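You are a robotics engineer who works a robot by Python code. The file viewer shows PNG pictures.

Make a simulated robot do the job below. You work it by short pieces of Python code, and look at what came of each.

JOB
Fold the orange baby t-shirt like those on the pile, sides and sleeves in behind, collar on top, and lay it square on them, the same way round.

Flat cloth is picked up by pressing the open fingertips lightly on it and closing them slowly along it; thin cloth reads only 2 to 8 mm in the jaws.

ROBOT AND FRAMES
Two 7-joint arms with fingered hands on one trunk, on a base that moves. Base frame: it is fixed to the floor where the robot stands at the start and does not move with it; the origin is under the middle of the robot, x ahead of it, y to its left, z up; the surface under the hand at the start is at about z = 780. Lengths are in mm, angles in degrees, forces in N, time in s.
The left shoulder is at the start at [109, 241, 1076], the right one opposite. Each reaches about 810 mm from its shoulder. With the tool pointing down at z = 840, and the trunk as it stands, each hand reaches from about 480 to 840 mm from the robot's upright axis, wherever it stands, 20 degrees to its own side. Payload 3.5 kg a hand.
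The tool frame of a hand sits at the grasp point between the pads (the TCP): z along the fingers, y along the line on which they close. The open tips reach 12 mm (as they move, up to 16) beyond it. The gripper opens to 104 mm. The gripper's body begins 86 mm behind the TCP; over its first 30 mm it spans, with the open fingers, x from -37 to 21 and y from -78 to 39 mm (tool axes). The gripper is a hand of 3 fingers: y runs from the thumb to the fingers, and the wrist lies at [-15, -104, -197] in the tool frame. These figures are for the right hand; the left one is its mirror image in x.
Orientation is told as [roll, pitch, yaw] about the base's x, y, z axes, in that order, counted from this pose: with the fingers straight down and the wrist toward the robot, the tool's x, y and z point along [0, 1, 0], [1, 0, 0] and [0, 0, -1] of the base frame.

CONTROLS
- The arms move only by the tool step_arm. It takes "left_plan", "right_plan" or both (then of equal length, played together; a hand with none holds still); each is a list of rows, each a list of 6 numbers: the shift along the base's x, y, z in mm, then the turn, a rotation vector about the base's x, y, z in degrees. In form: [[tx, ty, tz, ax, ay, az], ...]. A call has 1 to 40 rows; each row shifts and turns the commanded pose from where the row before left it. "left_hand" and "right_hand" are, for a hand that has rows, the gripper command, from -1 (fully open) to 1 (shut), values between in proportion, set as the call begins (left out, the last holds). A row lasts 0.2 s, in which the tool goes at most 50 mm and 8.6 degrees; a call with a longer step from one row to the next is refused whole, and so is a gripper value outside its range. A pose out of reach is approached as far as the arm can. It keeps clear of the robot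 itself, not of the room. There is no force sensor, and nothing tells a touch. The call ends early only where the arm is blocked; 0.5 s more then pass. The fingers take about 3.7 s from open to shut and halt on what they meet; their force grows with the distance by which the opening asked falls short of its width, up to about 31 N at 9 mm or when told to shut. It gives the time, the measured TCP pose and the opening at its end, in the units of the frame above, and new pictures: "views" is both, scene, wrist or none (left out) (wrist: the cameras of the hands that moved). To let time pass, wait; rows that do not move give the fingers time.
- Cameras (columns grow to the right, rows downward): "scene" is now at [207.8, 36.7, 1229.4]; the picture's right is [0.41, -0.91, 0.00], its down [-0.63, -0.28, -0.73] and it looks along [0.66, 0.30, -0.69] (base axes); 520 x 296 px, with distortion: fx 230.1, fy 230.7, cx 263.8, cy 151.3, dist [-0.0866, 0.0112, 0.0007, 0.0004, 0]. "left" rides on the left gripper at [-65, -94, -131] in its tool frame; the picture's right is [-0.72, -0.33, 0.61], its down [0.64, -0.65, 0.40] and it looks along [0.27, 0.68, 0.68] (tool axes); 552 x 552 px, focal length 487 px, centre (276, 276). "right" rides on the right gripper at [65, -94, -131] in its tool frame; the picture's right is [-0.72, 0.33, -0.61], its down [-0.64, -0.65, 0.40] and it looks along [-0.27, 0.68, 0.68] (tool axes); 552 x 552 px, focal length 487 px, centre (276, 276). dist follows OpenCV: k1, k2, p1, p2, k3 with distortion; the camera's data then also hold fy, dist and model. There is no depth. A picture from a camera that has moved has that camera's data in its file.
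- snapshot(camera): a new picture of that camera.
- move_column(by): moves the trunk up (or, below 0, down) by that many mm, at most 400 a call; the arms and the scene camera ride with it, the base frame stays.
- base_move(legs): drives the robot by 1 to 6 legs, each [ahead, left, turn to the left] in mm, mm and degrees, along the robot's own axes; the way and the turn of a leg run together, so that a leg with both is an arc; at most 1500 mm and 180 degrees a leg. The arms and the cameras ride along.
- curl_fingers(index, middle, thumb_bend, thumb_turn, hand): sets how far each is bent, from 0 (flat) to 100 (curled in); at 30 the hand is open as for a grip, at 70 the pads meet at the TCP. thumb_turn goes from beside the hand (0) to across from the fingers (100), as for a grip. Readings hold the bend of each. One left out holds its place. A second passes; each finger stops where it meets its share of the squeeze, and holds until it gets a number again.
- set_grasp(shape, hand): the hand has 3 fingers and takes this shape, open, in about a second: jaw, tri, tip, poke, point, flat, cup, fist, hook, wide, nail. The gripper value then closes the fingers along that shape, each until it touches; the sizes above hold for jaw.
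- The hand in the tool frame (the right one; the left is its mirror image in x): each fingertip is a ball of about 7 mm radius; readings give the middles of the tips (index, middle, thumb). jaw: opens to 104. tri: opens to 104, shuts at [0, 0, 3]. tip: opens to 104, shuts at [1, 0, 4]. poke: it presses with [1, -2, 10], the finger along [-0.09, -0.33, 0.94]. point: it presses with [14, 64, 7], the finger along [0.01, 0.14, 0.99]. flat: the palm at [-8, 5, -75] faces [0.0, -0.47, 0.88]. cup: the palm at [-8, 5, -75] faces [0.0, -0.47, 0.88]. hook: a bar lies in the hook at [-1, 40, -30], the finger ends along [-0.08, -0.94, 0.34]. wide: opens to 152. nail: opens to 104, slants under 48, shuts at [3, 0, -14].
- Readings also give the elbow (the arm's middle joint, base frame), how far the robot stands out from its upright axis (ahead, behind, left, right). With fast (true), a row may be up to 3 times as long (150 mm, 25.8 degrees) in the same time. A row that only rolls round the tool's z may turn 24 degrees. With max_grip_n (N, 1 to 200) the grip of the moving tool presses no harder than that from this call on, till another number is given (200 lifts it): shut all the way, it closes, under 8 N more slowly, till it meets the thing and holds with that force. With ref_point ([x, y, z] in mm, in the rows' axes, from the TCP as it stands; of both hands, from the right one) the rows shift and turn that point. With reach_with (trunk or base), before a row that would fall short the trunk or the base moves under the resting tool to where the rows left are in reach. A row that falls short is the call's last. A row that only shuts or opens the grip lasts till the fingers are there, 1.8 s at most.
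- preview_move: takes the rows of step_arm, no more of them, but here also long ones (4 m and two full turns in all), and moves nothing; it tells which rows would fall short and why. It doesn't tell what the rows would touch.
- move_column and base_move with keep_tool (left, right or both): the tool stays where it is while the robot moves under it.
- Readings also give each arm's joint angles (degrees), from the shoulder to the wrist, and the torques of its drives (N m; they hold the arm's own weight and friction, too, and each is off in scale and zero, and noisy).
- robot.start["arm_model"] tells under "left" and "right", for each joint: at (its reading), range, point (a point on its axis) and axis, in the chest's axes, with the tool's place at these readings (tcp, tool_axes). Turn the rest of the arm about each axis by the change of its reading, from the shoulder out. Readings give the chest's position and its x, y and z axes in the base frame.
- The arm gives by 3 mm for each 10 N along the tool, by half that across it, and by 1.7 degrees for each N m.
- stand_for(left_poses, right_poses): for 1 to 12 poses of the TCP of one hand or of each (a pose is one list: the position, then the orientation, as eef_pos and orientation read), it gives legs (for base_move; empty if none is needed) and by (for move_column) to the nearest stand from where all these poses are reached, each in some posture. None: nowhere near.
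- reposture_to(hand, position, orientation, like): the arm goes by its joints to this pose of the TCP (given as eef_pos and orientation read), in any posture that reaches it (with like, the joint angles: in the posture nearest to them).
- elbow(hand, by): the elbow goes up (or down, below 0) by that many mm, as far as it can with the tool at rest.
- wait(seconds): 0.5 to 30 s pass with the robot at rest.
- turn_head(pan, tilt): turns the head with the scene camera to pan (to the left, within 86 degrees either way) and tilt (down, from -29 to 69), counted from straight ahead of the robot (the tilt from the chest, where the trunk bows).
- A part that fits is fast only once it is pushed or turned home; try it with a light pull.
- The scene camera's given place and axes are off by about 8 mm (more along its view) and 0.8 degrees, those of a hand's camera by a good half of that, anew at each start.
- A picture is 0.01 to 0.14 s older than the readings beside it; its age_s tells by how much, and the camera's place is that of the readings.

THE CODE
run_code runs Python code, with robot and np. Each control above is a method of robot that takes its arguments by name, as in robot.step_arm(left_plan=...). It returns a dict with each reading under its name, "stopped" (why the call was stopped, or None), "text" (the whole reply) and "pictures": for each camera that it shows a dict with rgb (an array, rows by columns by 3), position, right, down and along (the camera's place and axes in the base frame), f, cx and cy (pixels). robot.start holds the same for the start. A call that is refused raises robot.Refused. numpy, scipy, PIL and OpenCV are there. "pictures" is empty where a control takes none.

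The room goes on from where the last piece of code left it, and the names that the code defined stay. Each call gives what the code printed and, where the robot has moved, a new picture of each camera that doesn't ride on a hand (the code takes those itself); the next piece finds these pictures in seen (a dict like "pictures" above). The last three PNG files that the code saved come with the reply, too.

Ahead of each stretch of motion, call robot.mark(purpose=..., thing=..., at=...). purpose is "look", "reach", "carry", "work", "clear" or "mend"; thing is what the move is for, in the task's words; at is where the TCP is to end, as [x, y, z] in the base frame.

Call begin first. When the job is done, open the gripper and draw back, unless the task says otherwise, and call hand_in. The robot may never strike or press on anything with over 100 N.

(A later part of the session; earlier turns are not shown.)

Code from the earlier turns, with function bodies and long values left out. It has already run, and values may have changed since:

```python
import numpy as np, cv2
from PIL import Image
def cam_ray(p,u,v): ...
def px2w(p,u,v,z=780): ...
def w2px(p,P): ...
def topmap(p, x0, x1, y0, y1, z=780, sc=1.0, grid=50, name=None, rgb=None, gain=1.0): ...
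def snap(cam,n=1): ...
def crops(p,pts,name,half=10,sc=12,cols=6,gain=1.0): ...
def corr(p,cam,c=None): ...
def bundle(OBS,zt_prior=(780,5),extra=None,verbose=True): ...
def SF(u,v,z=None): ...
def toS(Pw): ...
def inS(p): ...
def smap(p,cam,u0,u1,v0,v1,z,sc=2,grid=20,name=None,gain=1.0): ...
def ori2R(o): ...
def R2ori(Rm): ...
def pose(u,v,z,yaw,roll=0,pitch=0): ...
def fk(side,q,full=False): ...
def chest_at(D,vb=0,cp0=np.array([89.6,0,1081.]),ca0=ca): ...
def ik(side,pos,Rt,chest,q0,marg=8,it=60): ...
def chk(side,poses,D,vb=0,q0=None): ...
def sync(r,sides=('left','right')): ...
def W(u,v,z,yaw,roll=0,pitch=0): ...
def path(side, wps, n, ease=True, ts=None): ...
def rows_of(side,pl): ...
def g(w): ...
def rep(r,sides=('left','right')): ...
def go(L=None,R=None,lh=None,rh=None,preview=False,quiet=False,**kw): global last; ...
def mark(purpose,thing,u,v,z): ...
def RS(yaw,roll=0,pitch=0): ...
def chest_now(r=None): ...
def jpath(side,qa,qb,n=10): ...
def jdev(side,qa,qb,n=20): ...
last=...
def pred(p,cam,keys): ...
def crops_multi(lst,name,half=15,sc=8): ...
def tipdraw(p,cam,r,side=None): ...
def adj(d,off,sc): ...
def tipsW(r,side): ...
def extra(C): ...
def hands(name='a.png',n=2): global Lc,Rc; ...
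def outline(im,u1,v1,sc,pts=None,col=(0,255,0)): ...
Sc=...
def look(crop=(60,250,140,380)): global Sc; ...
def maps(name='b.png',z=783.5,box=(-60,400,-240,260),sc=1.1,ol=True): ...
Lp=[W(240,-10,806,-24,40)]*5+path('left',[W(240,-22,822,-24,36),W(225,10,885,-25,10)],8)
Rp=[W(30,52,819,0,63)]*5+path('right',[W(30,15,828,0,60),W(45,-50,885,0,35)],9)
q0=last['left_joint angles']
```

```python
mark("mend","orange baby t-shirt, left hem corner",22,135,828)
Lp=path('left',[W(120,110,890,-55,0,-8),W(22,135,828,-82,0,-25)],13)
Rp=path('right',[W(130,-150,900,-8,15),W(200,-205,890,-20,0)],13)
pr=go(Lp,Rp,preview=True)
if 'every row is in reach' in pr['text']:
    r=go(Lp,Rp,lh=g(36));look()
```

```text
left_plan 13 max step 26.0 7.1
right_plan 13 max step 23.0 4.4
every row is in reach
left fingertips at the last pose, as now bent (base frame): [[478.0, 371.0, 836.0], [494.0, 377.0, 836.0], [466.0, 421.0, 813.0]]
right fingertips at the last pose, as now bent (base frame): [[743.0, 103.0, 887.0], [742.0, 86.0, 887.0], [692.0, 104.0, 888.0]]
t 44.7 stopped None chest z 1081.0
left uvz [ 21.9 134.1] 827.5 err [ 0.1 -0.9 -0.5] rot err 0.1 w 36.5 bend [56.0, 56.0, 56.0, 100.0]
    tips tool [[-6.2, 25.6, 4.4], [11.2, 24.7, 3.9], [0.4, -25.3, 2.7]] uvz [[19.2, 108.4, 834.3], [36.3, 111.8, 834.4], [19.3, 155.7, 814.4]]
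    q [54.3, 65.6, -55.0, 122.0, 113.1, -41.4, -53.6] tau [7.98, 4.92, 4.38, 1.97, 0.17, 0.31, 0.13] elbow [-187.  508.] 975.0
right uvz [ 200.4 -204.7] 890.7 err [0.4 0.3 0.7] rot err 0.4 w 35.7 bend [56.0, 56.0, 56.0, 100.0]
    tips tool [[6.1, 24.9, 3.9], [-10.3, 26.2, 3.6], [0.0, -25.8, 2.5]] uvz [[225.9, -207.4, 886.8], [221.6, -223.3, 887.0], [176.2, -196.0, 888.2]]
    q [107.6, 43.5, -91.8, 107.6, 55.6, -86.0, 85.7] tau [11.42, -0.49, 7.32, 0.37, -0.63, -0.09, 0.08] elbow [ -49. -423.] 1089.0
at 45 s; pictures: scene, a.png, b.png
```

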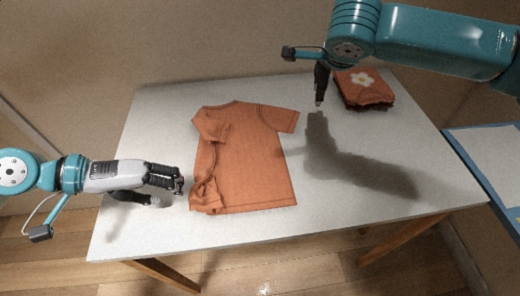

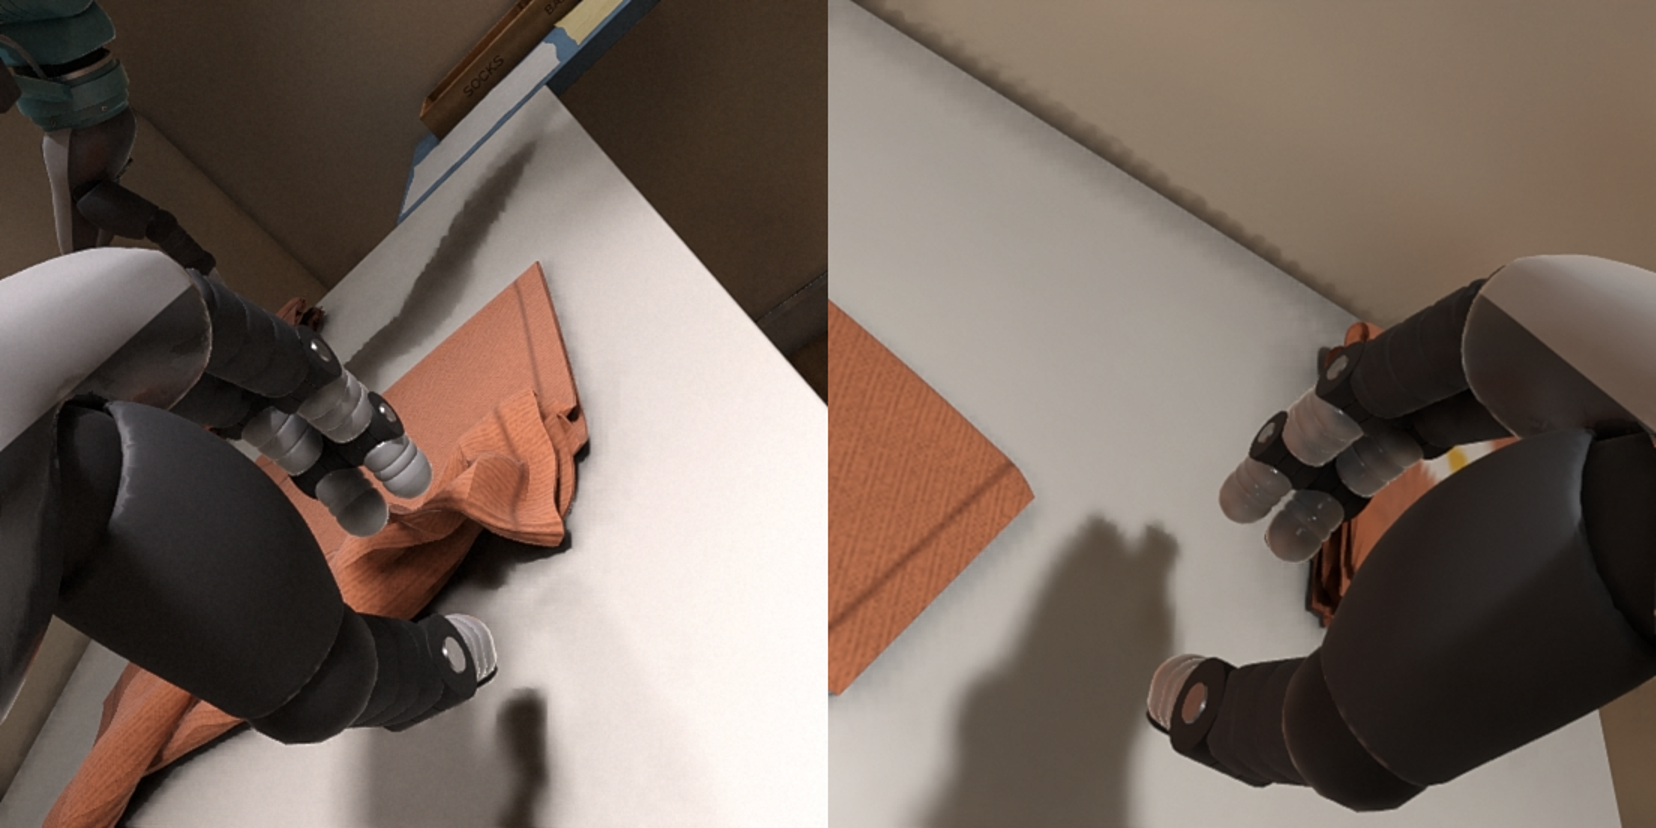

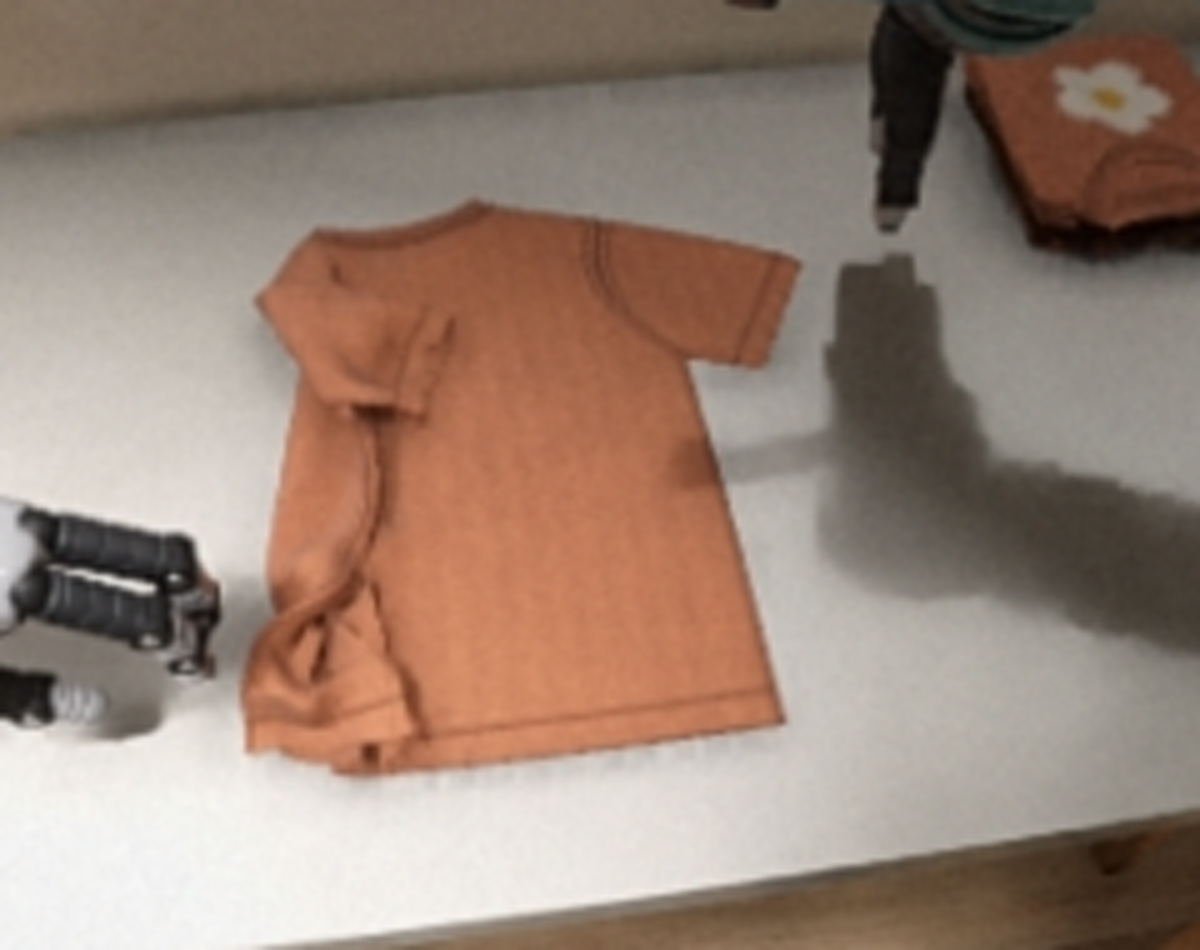

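```python
def tri(obs):
    A=np.zeros((3,3));b=np.zeros(3);rs=[]
    for p,cam,uv in obs:
        q=corr(p,cam);d=cam_ray(q,*uv)[0];d/=np.linalg.norm(d);M=np.eye(3)-np.outer(d,d);A+=M;b+=M@q['position'];rs.append((M,q['position']))
    X=np.linalg.solve(A,b);return np.r_[toS(X),X[2]].round(1),[round(float(np.linalg.norm(M@(X-o))),1) for M,o in rs]
def s2p(x,y,crop=(60,250,140,380)): return (crop[2]+(x+.5)/5-.5,crop[0]+(y+.5)/5-.5)
def h2p(x,y): return (((x%828)+.5)/1.5-.5,(y+.5)/1.5-.5)
print('corner',tri([(Sc,'scene',s2p(247,752)),(Lc,'left',h2p(558,547))]))
print('hemR',tri([(Sc,'scene',s2p(785,722)),(Lc,'left',h2p(539,261))]))
print('Sturn',tri([(Sc,'scene',s2p(413,738)),(Lc,'left',h2p(534,390))]))
# seam points: left rays against heights
for xy in[(520,540),(490,530),(465,517),(430,508),(400,512)]:
    print(xy,[(z,toS(px2w(corr(Lc,'left'),*h2p(*xy),z)).round(0).tolist()) for z in(786,792,798,804,810)])
for xy in[(243,715),(243,685),(255,645),(280,615),(320,605)]:
    print('scene',xy,[(z,toS(px2w(corr(Sc,'scene'),*s2p(*xy),z)).round(0).tolist()) for z in(786,798,810)])
Image.fromarray(cv2.resize(Lc['rgb'][240:440,210:410],None,fx=5,fy=5,interpolation=cv2.INTER_CUBIC)).save('a.png')
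```

```text
corner (array([  7.6, 103. , 783.1]), [1.0, 1.0])
hemR (array([  -9.4, -116.8,  780.9]), [0.7, 0.7])
Sturn (array([-5.000e-01,  3.400e+01,  7.944e+02]), [0.6, 0.6])
(520, 540) [(786, [20.0, 93.0]), (792, [16.0, 102.0]), (798, [11.0, 110.0]), (804, [7.0, 119.0]), (810, [3.0, 127.0])]
(490, 530) [(786, [31.0, 80.0]), (792, [26.0, 89.0]), (798, [22.0, 98.0]), (804, [17.0, 107.0]), (810, [12.0, 116.0])]
(465, 517) [(786, [42.0, 64.0]), (792, [36.0, 74.0]), (798, [31.0, 84.0]), (804, [26.0, 94.0]), (810, [21.0, 104.0])]
(430, 508) [(786, [59.0, 44.0]), (792, [53.0, 55.0]), (798, [47.0, 66.0]), (804, [41.0, 77.0]), (810, [35.0, 87.0])]
(400, 512) [(786, [77.0, 32.0]), (792, [70.0, 43.0]), (798, [63.0, 55.0]), (804, [56.0, 66.0]), (810, [49.0, 78.0])]
scene (243, 715) [(786, [22.0, 104.0]), (798, [16.0, 101.0]), (810, [10.0, 98.0])]
scene (243, 685) [(786, [36.0, 105.0]), (798, [29.0, 102.0]), (810, [23.0, 98.0])]
scene (255, 645) [(786, [54.0, 101.0]), (798, [47.0, 98.0]), (810, [40.0, 94.0])]
scene (280, 615) [(786, [68.0, 91.0]), (798, [60.0, 88.0]), (810, [53.0, 85.0])]
scene (320, 605) [(786, [70.0, 73.0]), (798, [63.0, 71.0]), (810, [55.0, 68.0])]
at 45 s; pictures: a.png
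```

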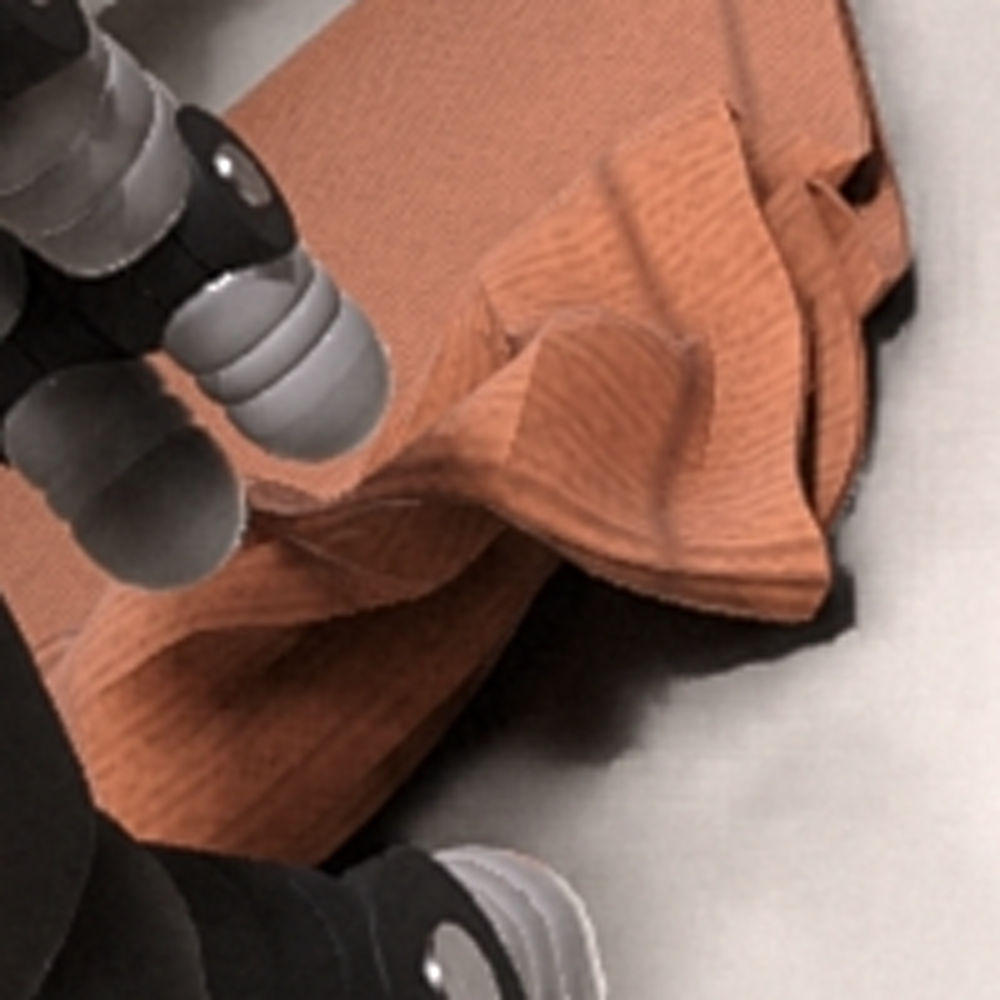

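```python
def tcp_for(tip_tool,uvz,yaw,roll=0,pitch=0):
    Rm=RS(yaw,roll,pitch);return (SF(*uvz)-Rm@np.array(tip_tool,float),Rm)
th=[0,-27.5,2.8]
mark("mend","orange baby t-shirt, left hem corner",32,70,808)
Lp=path('left',[tcp_for(th,(27,122,792),-85,0,-33),tcp_for(th,(28,91,790),-85,0,-33)],8)
r=go(Lp,lh=g(40));look()
```

```text
t 46.8 stopped None chest z 1081.1
left uvz [29.8 68.9] 806.6 err [ 0.  -0.7 -0.7] rot err 0.0 w 40.3 bend [55.0, 55.0, 54.0, 100.0]
    tips tool [[-5.6, 26.8, 4.7], [11.4, 27.0, 4.2], [0.2, -28.5, 2.9]] uvz [[26.4, 43.4, 817.3], [43.3, 45.0, 817.8], [28.0, 91.1, 788.6]]
    q [50.9, 53.1, -56.6, 115.6, 112.9, -38.2, -60.1] tau [8.45, 4.29, 4.55, 3.35, 0.29, 0.44, 0.06] elbow [-161.  471.] 925.0
at 47 s; pictures: scene, a.png, b.png
```

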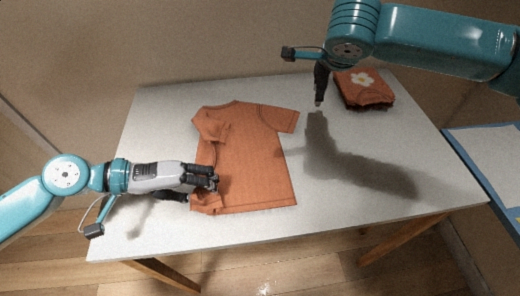

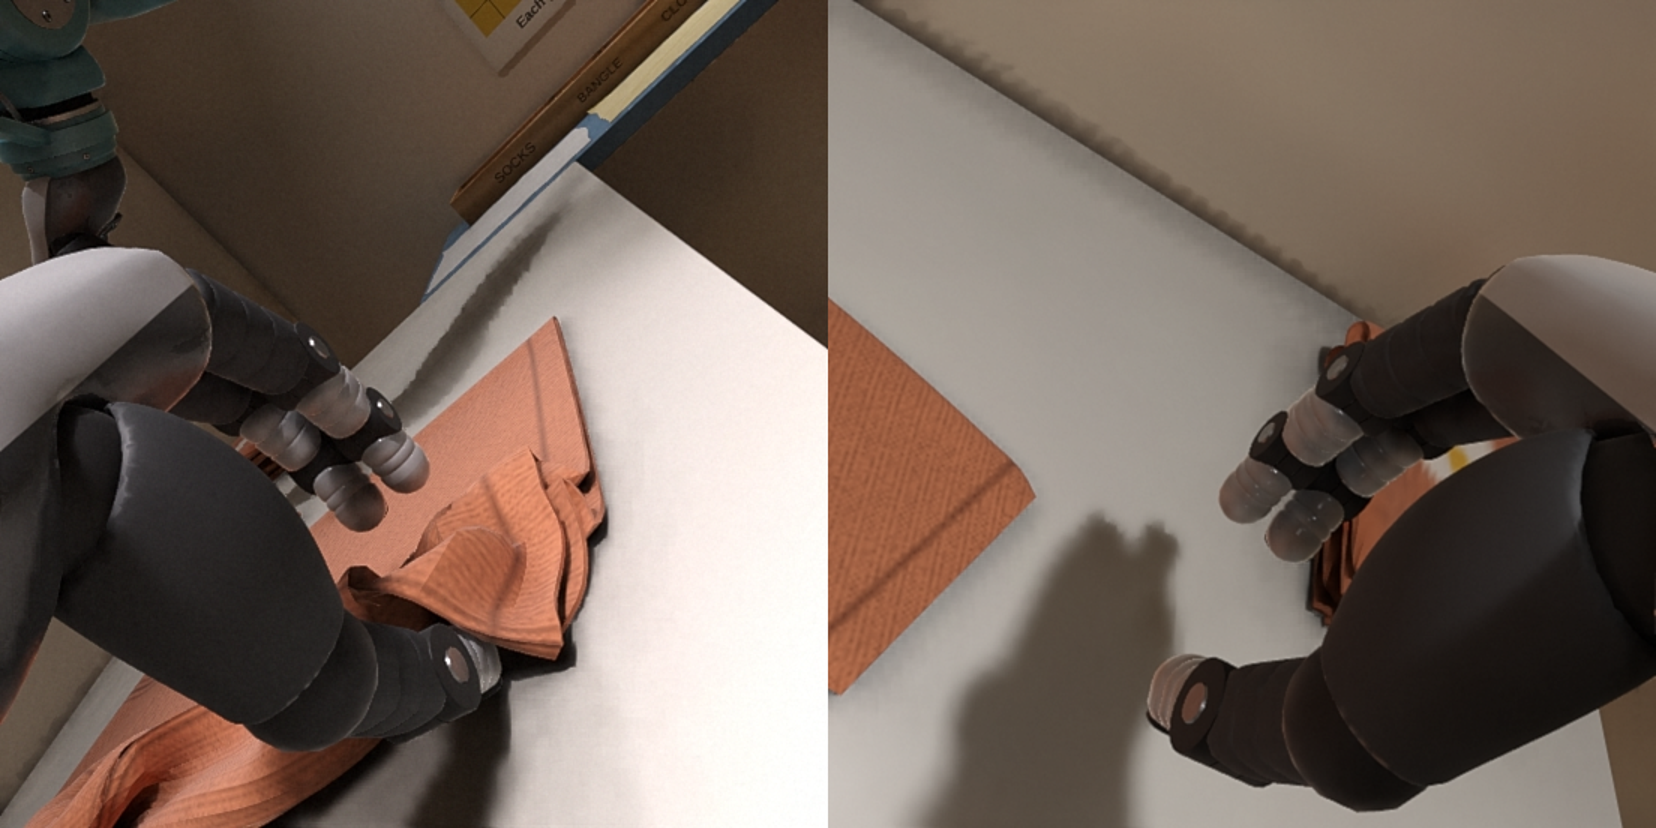

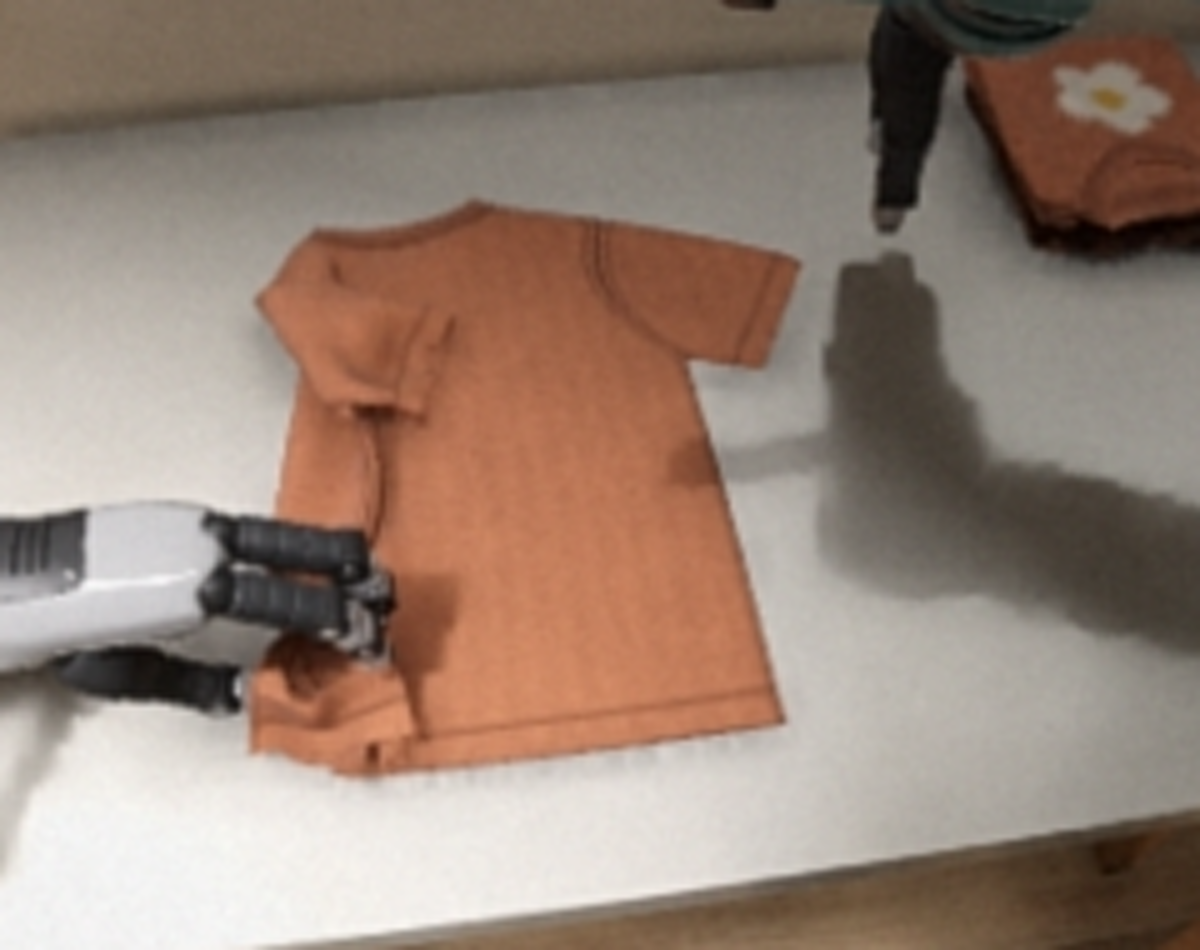

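```python
mark("mend","orange baby t-shirt, left hem corner",29,85,808)
Lp=[W(29.8,69.6+min(i+1,7)/7*15,807.3+min(i+1,7)/7*1.5,-85,0,-33) for i in range(9)]
r=go(Lp,lh=1);look()
```

```text
t 49.1 stopped None chest z 1080.2
left uvz [30.  84.1] 807.8 err [ 0.3 -0.4 -1. ] rot err 0.1 w 0.0 bend [70.0, 71.0, 70.0, 100.0]
    tips tool [[-5.9, 2.5, 3.9], [10.6, -0.8, 3.7], [0.0, -10.3, 3.2]] uvz [[24.5, 79.4, 805.9], [40.7, 83.7, 804.3], [29.4, 91.0, 799.5]]
    q [50.7, 55.7, -55.9, 115.6, 116.9, -38.9, -63.6] tau [8.51, 4.41, 4.55, 2.99, 0.32, 0.32, 0.08] elbow [-167.  479.] 932.0
at 49 s; pictures: scene, a.png, b.png
```

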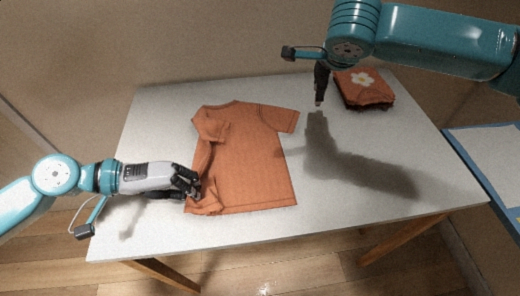

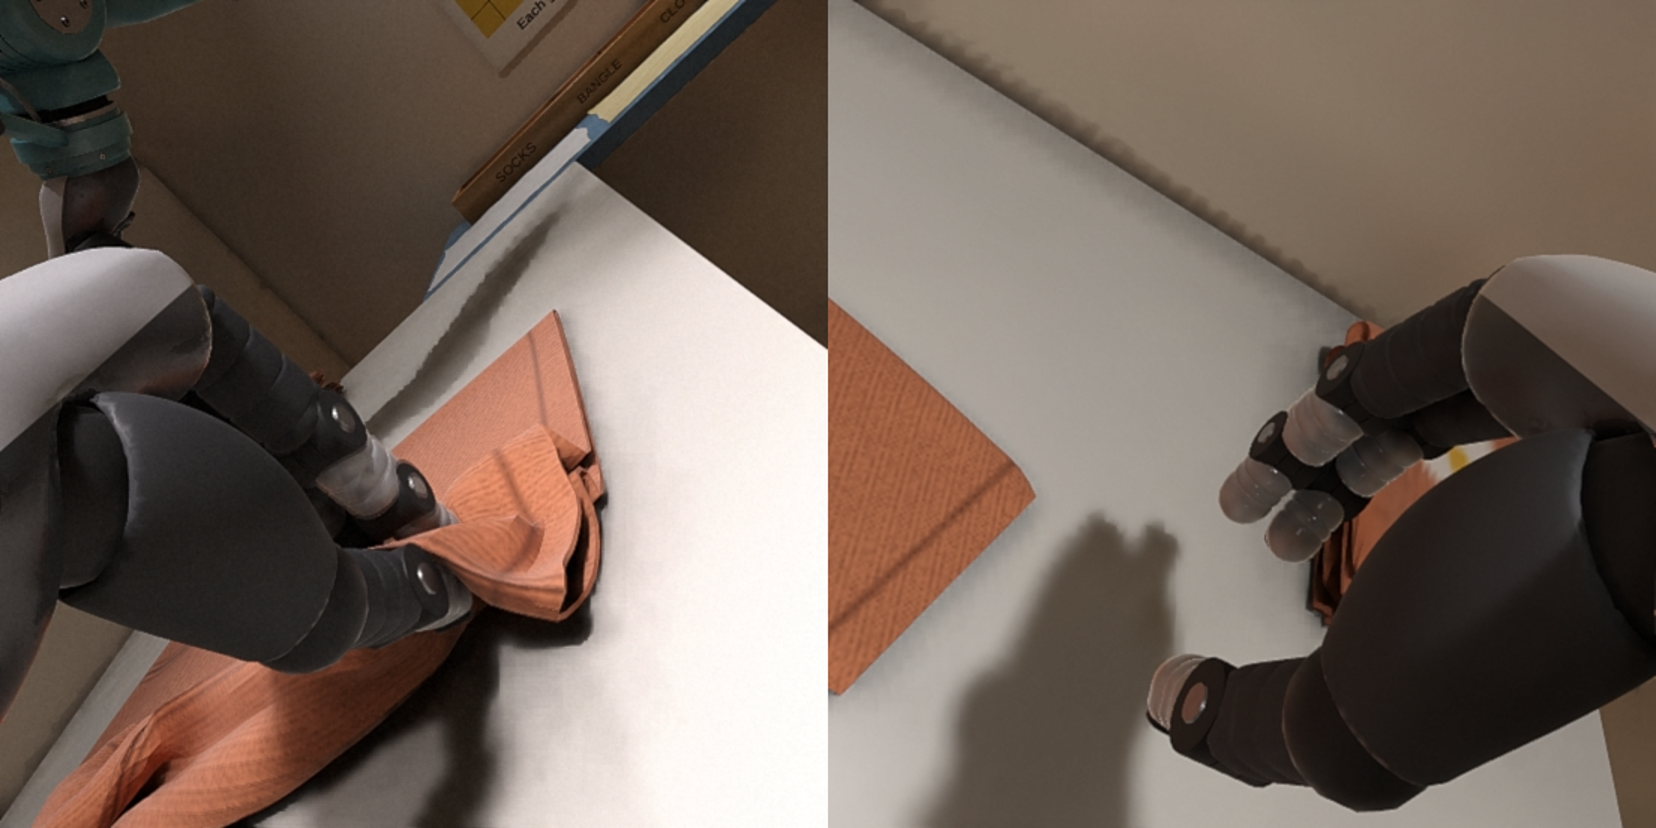

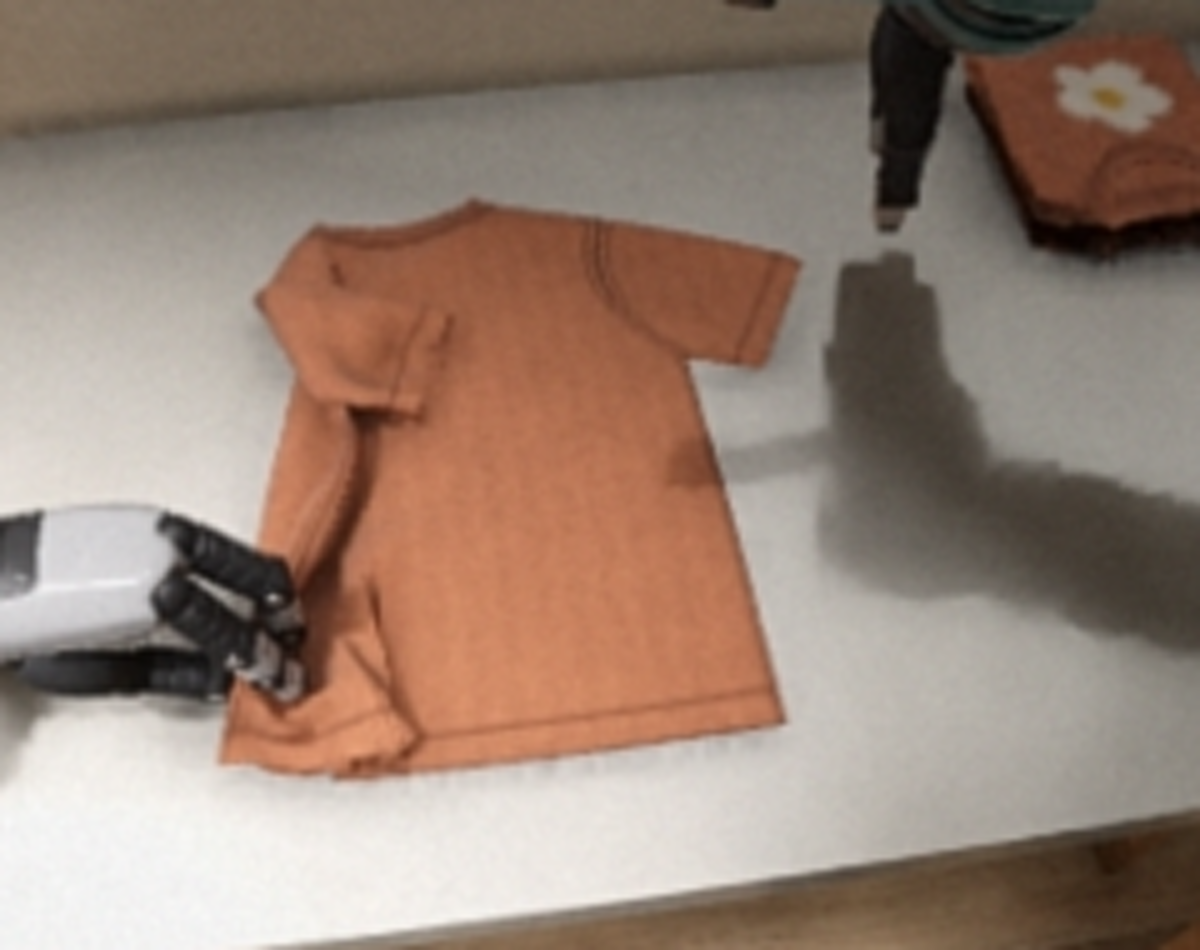

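```python
mark("mend","orange baby t-shirt, left hem corner",22,114,821)
r=go(path('left',[W(25,102,817,-87,0,-25),W(22,114,821,-88,0,-12)],6));look()
```

```text
t 50.8 stopped None chest z 1080.2
left uvz [ 22.3 113.8] 820.8 err [ 0.4 -0.1 -0.2] rot err 0.3 w 0.0 bend [70.0, 72.0, 70.0, 100.0]
    tips tool [[-5.4, 2.0, 4.0], [11.1, -3.1, 3.3], [0.0, -10.3, 3.2]] uvz [[17.1, 110.8, 817.3], [33.4, 116.5, 817.0], [22.0, 123.2, 815.5]]
    q [67.5, 56.7, -63.0, 121.6, 97.8, -53.5, -36.9] tau [9.37, 2.88, 4.71, 1.41, 0.15, 0.4, 0.14] elbow [-135.  482.] 973.0
at 51 s; pictures: scene, a.png, b.png
```

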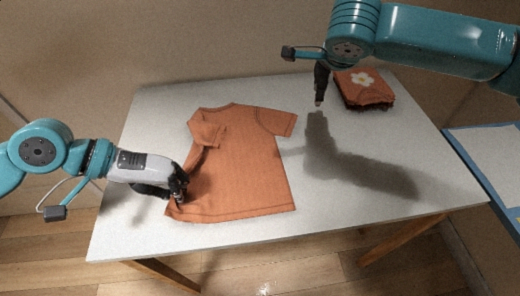

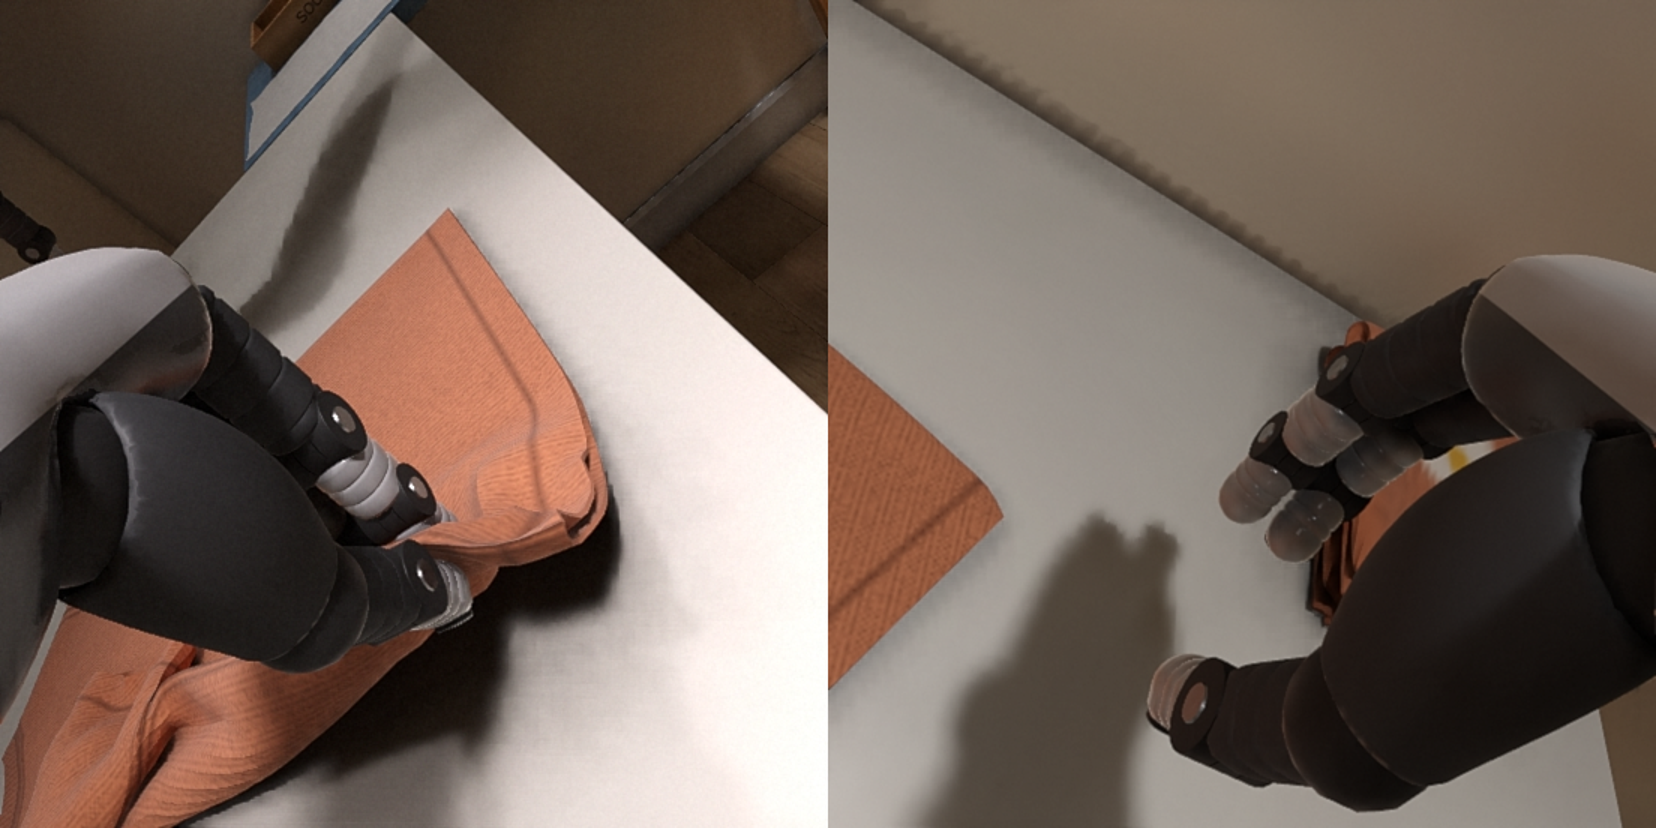

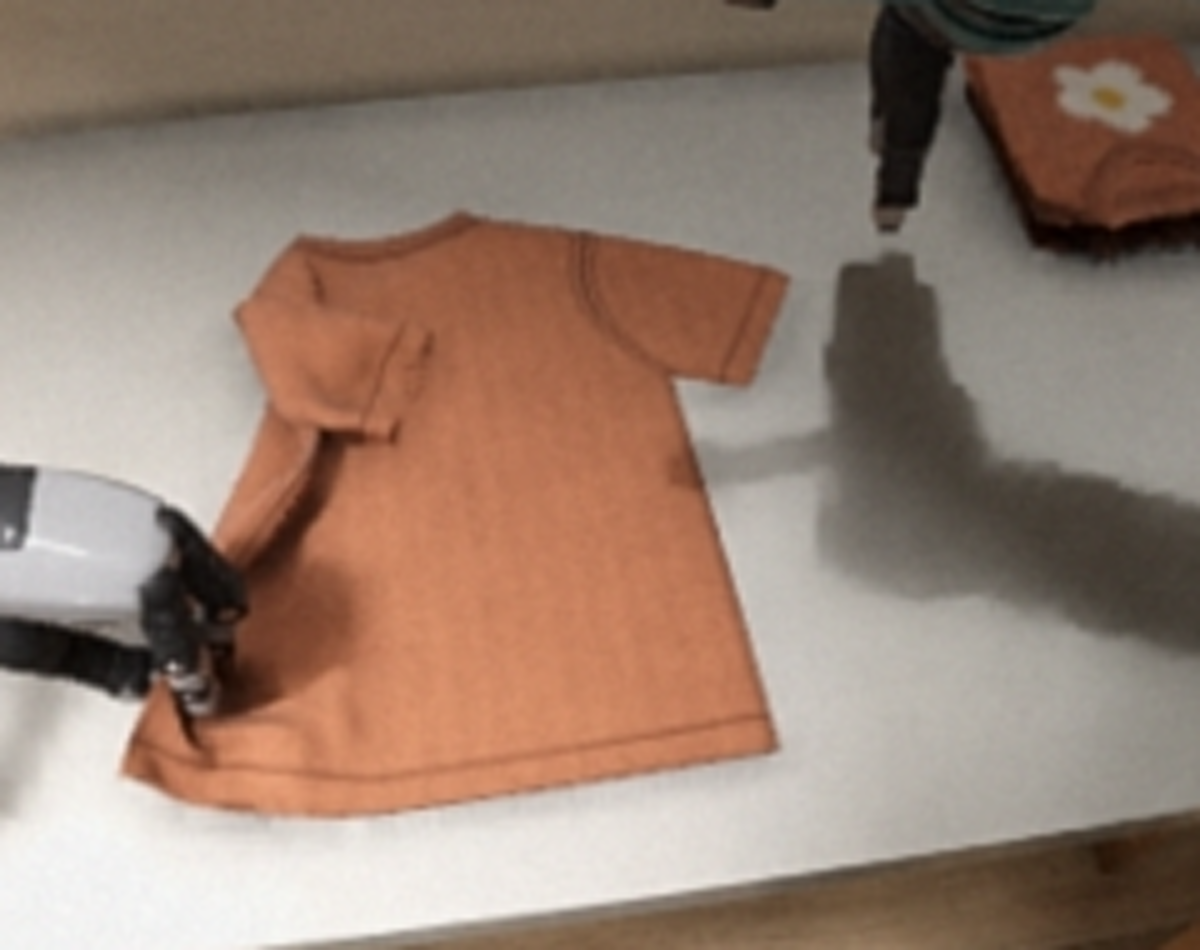

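```python
mark("work","orange baby t-shirt, fold left side in",28,68,809)
Lp=path('left',[W(24,108,822,-88,0,12),W(27,90,820,-88,0,36),W(28,68,809,-88,0,54)],12)
pr=go(Lp,preview=True)
if 'every row is in reach' in pr['text']:
    r=go(Lp);look()
```

```text
left_plan 12 max step 6.5 7.9
every row is in reach
left fingertips at the last pose, as now bent (base frame): [[488.0, 334.0, 805.0], [504.0, 340.0, 809.0], [492.0, 342.0, 814.0]]
t 53.7 stopped None chest z 1081.6
left uvz [27.7 67.7] 808.8 err [-0.2 -0.3 -0.2] rot err 0.2 w 0.0 bend [69.0, 72.0, 71.0, 100.0]
    tips tool [[-7.3, 4.3, 5.1], [11.1, -3.1, 3.3], [-0.8, -8.1, 3.6]] uvz [[20.4, 69.1, 802.3], [38.6, 72.7, 809.4], [26.6, 75.4, 813.2]]
    q [96.8, 5.8, -94.2, 93.6, 82.1, -102.4, 0.1] tau [12.49, -0.65, 5.29, 0.87, -0.13, -0.32, -0.03] elbow [  8. 247.] 1035.0
at 54 s; pictures: scene, a.png, b.png
```

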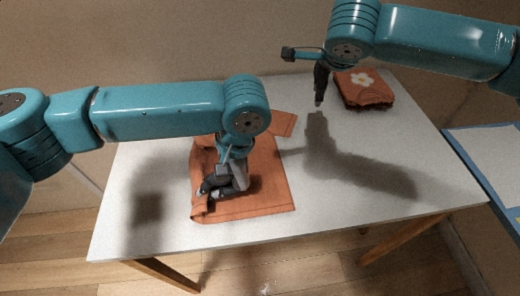

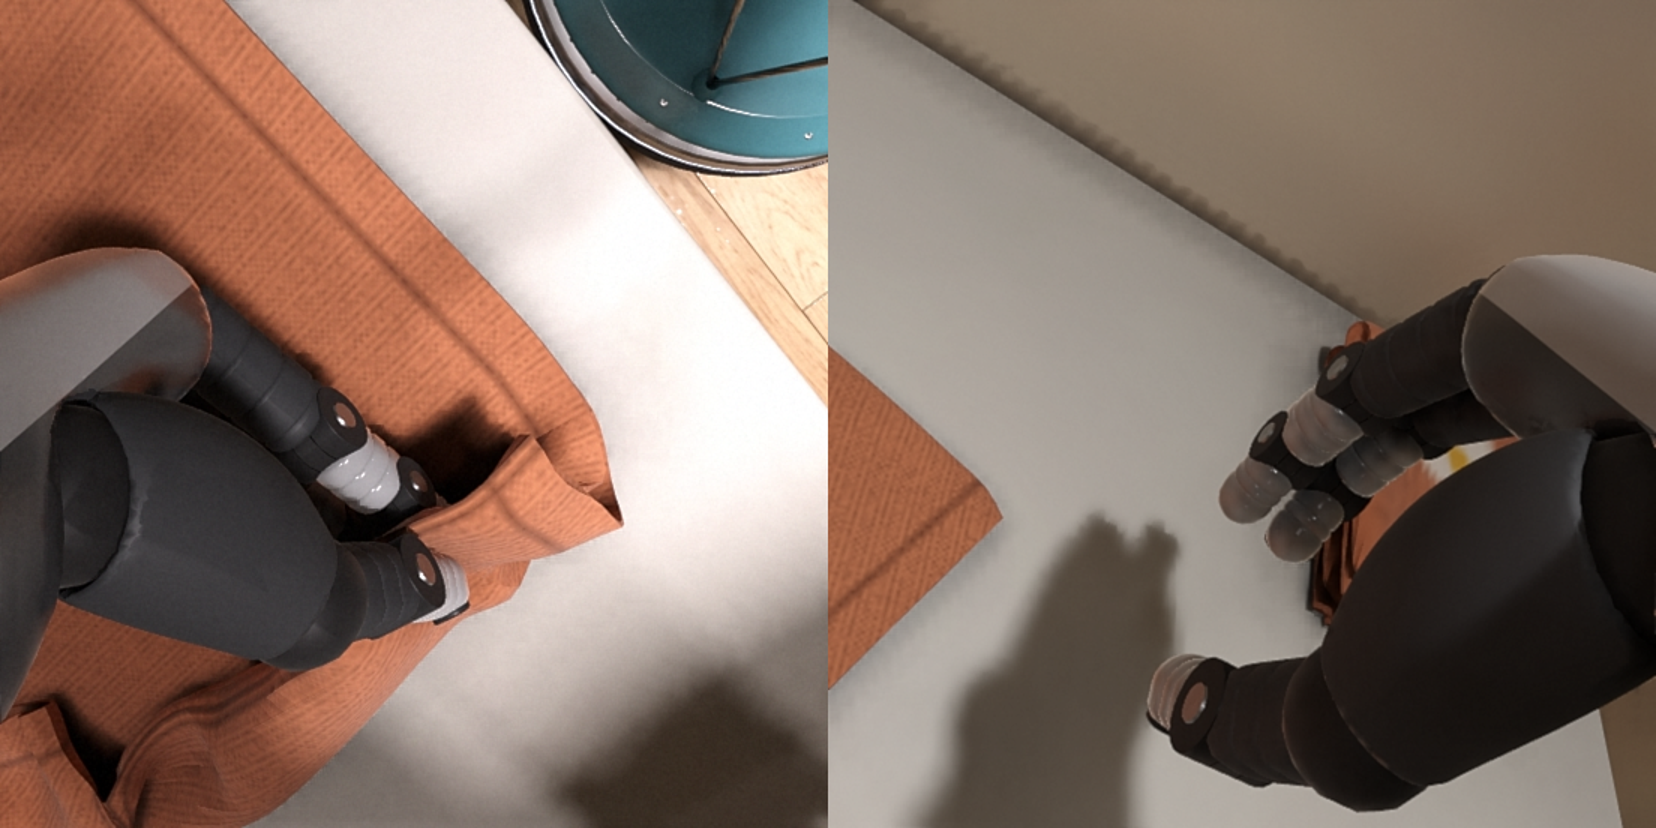

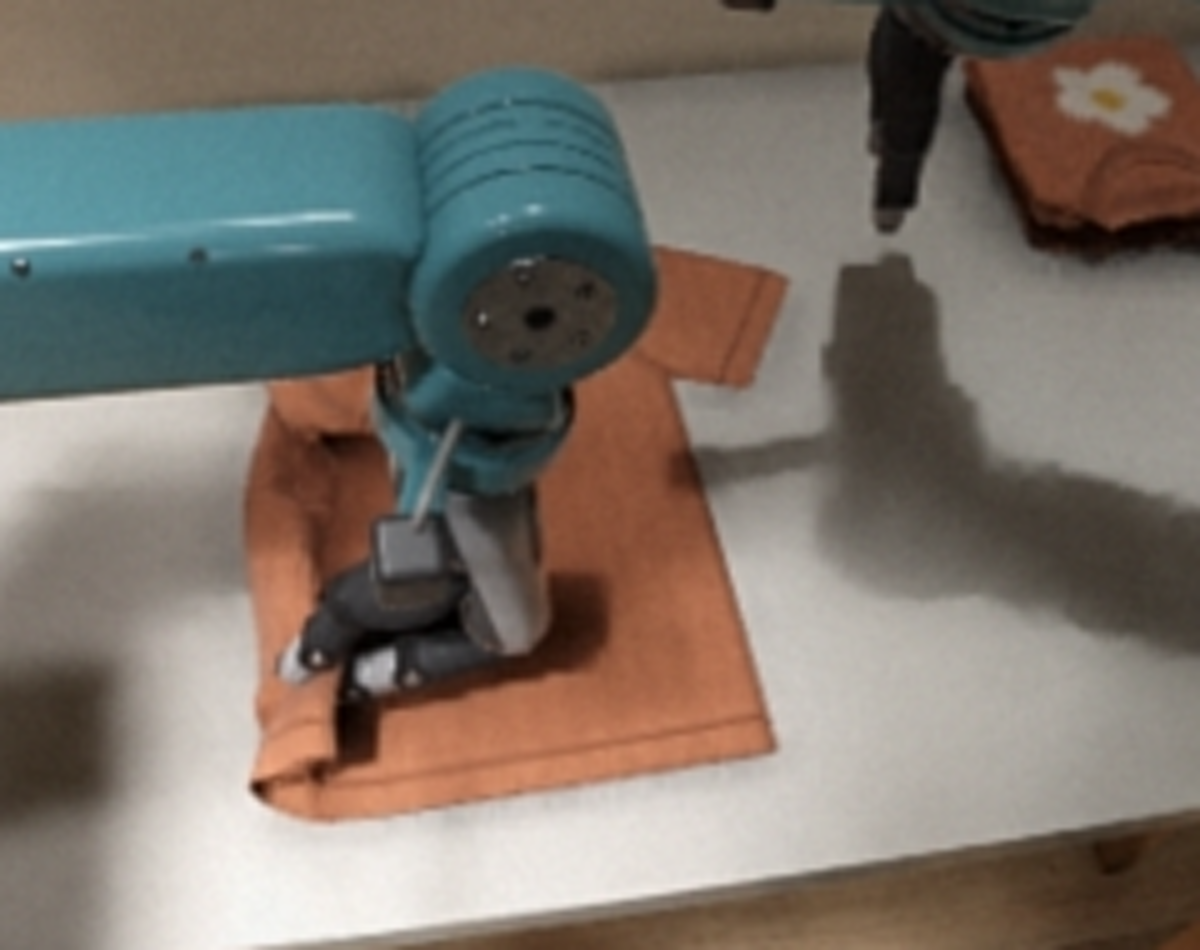

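```python
mark("clear","orange baby t-shirt, left hem corner",25,10,835)
r=go([W(28,65,806,-88,0,53),W(28,62,803,-88,0,52)],quiet=True)
Lp=[W(28,62-i*0.8,803+i*1.5,-88,0,52) for i in(1,2,3,4)]
Lp+=[W(28,52,810,-88,0,51),W(28,40,812,-88,0,49),W(27,25,820,-88,0,45),W(26,15,830,-86,0,40),W(25,10,835,-85,0,37)]
r=go(Lp,lh=g(22));look()
smap(Sc,'scene',-60,400,-240,260,788,sc=2,grid=50,name='c.png');
```

```text
t 57.3 stopped None chest z 1081.6
left uvz [25.3  9. ] 834.8 err [ 0.5 -0.9 -0.2] rot err 0.1 w 24.3 bend [62.0, 61.0, 61.0, 100.0]
    tips tool [[-6.4, 19.8, 3.5], [11.5, 18.9, 3.5], [0.1, -18.9, 3.1]] uvz [[20.1, -5.2, 820.1], [37.9, -2.9, 820.6], [24.0, 25.9, 843.7]]
    q [96.1, 6.8, -85.0, 96.3, 82.3, -94.9, 3.5] tau [12.49, -0.87, 5.01, 0.81, -0.1, -0.1, -0.03] elbow [  8. 252.] 1035.0
at 57 s; pictures: scene, a.png, b.png, c.png
```

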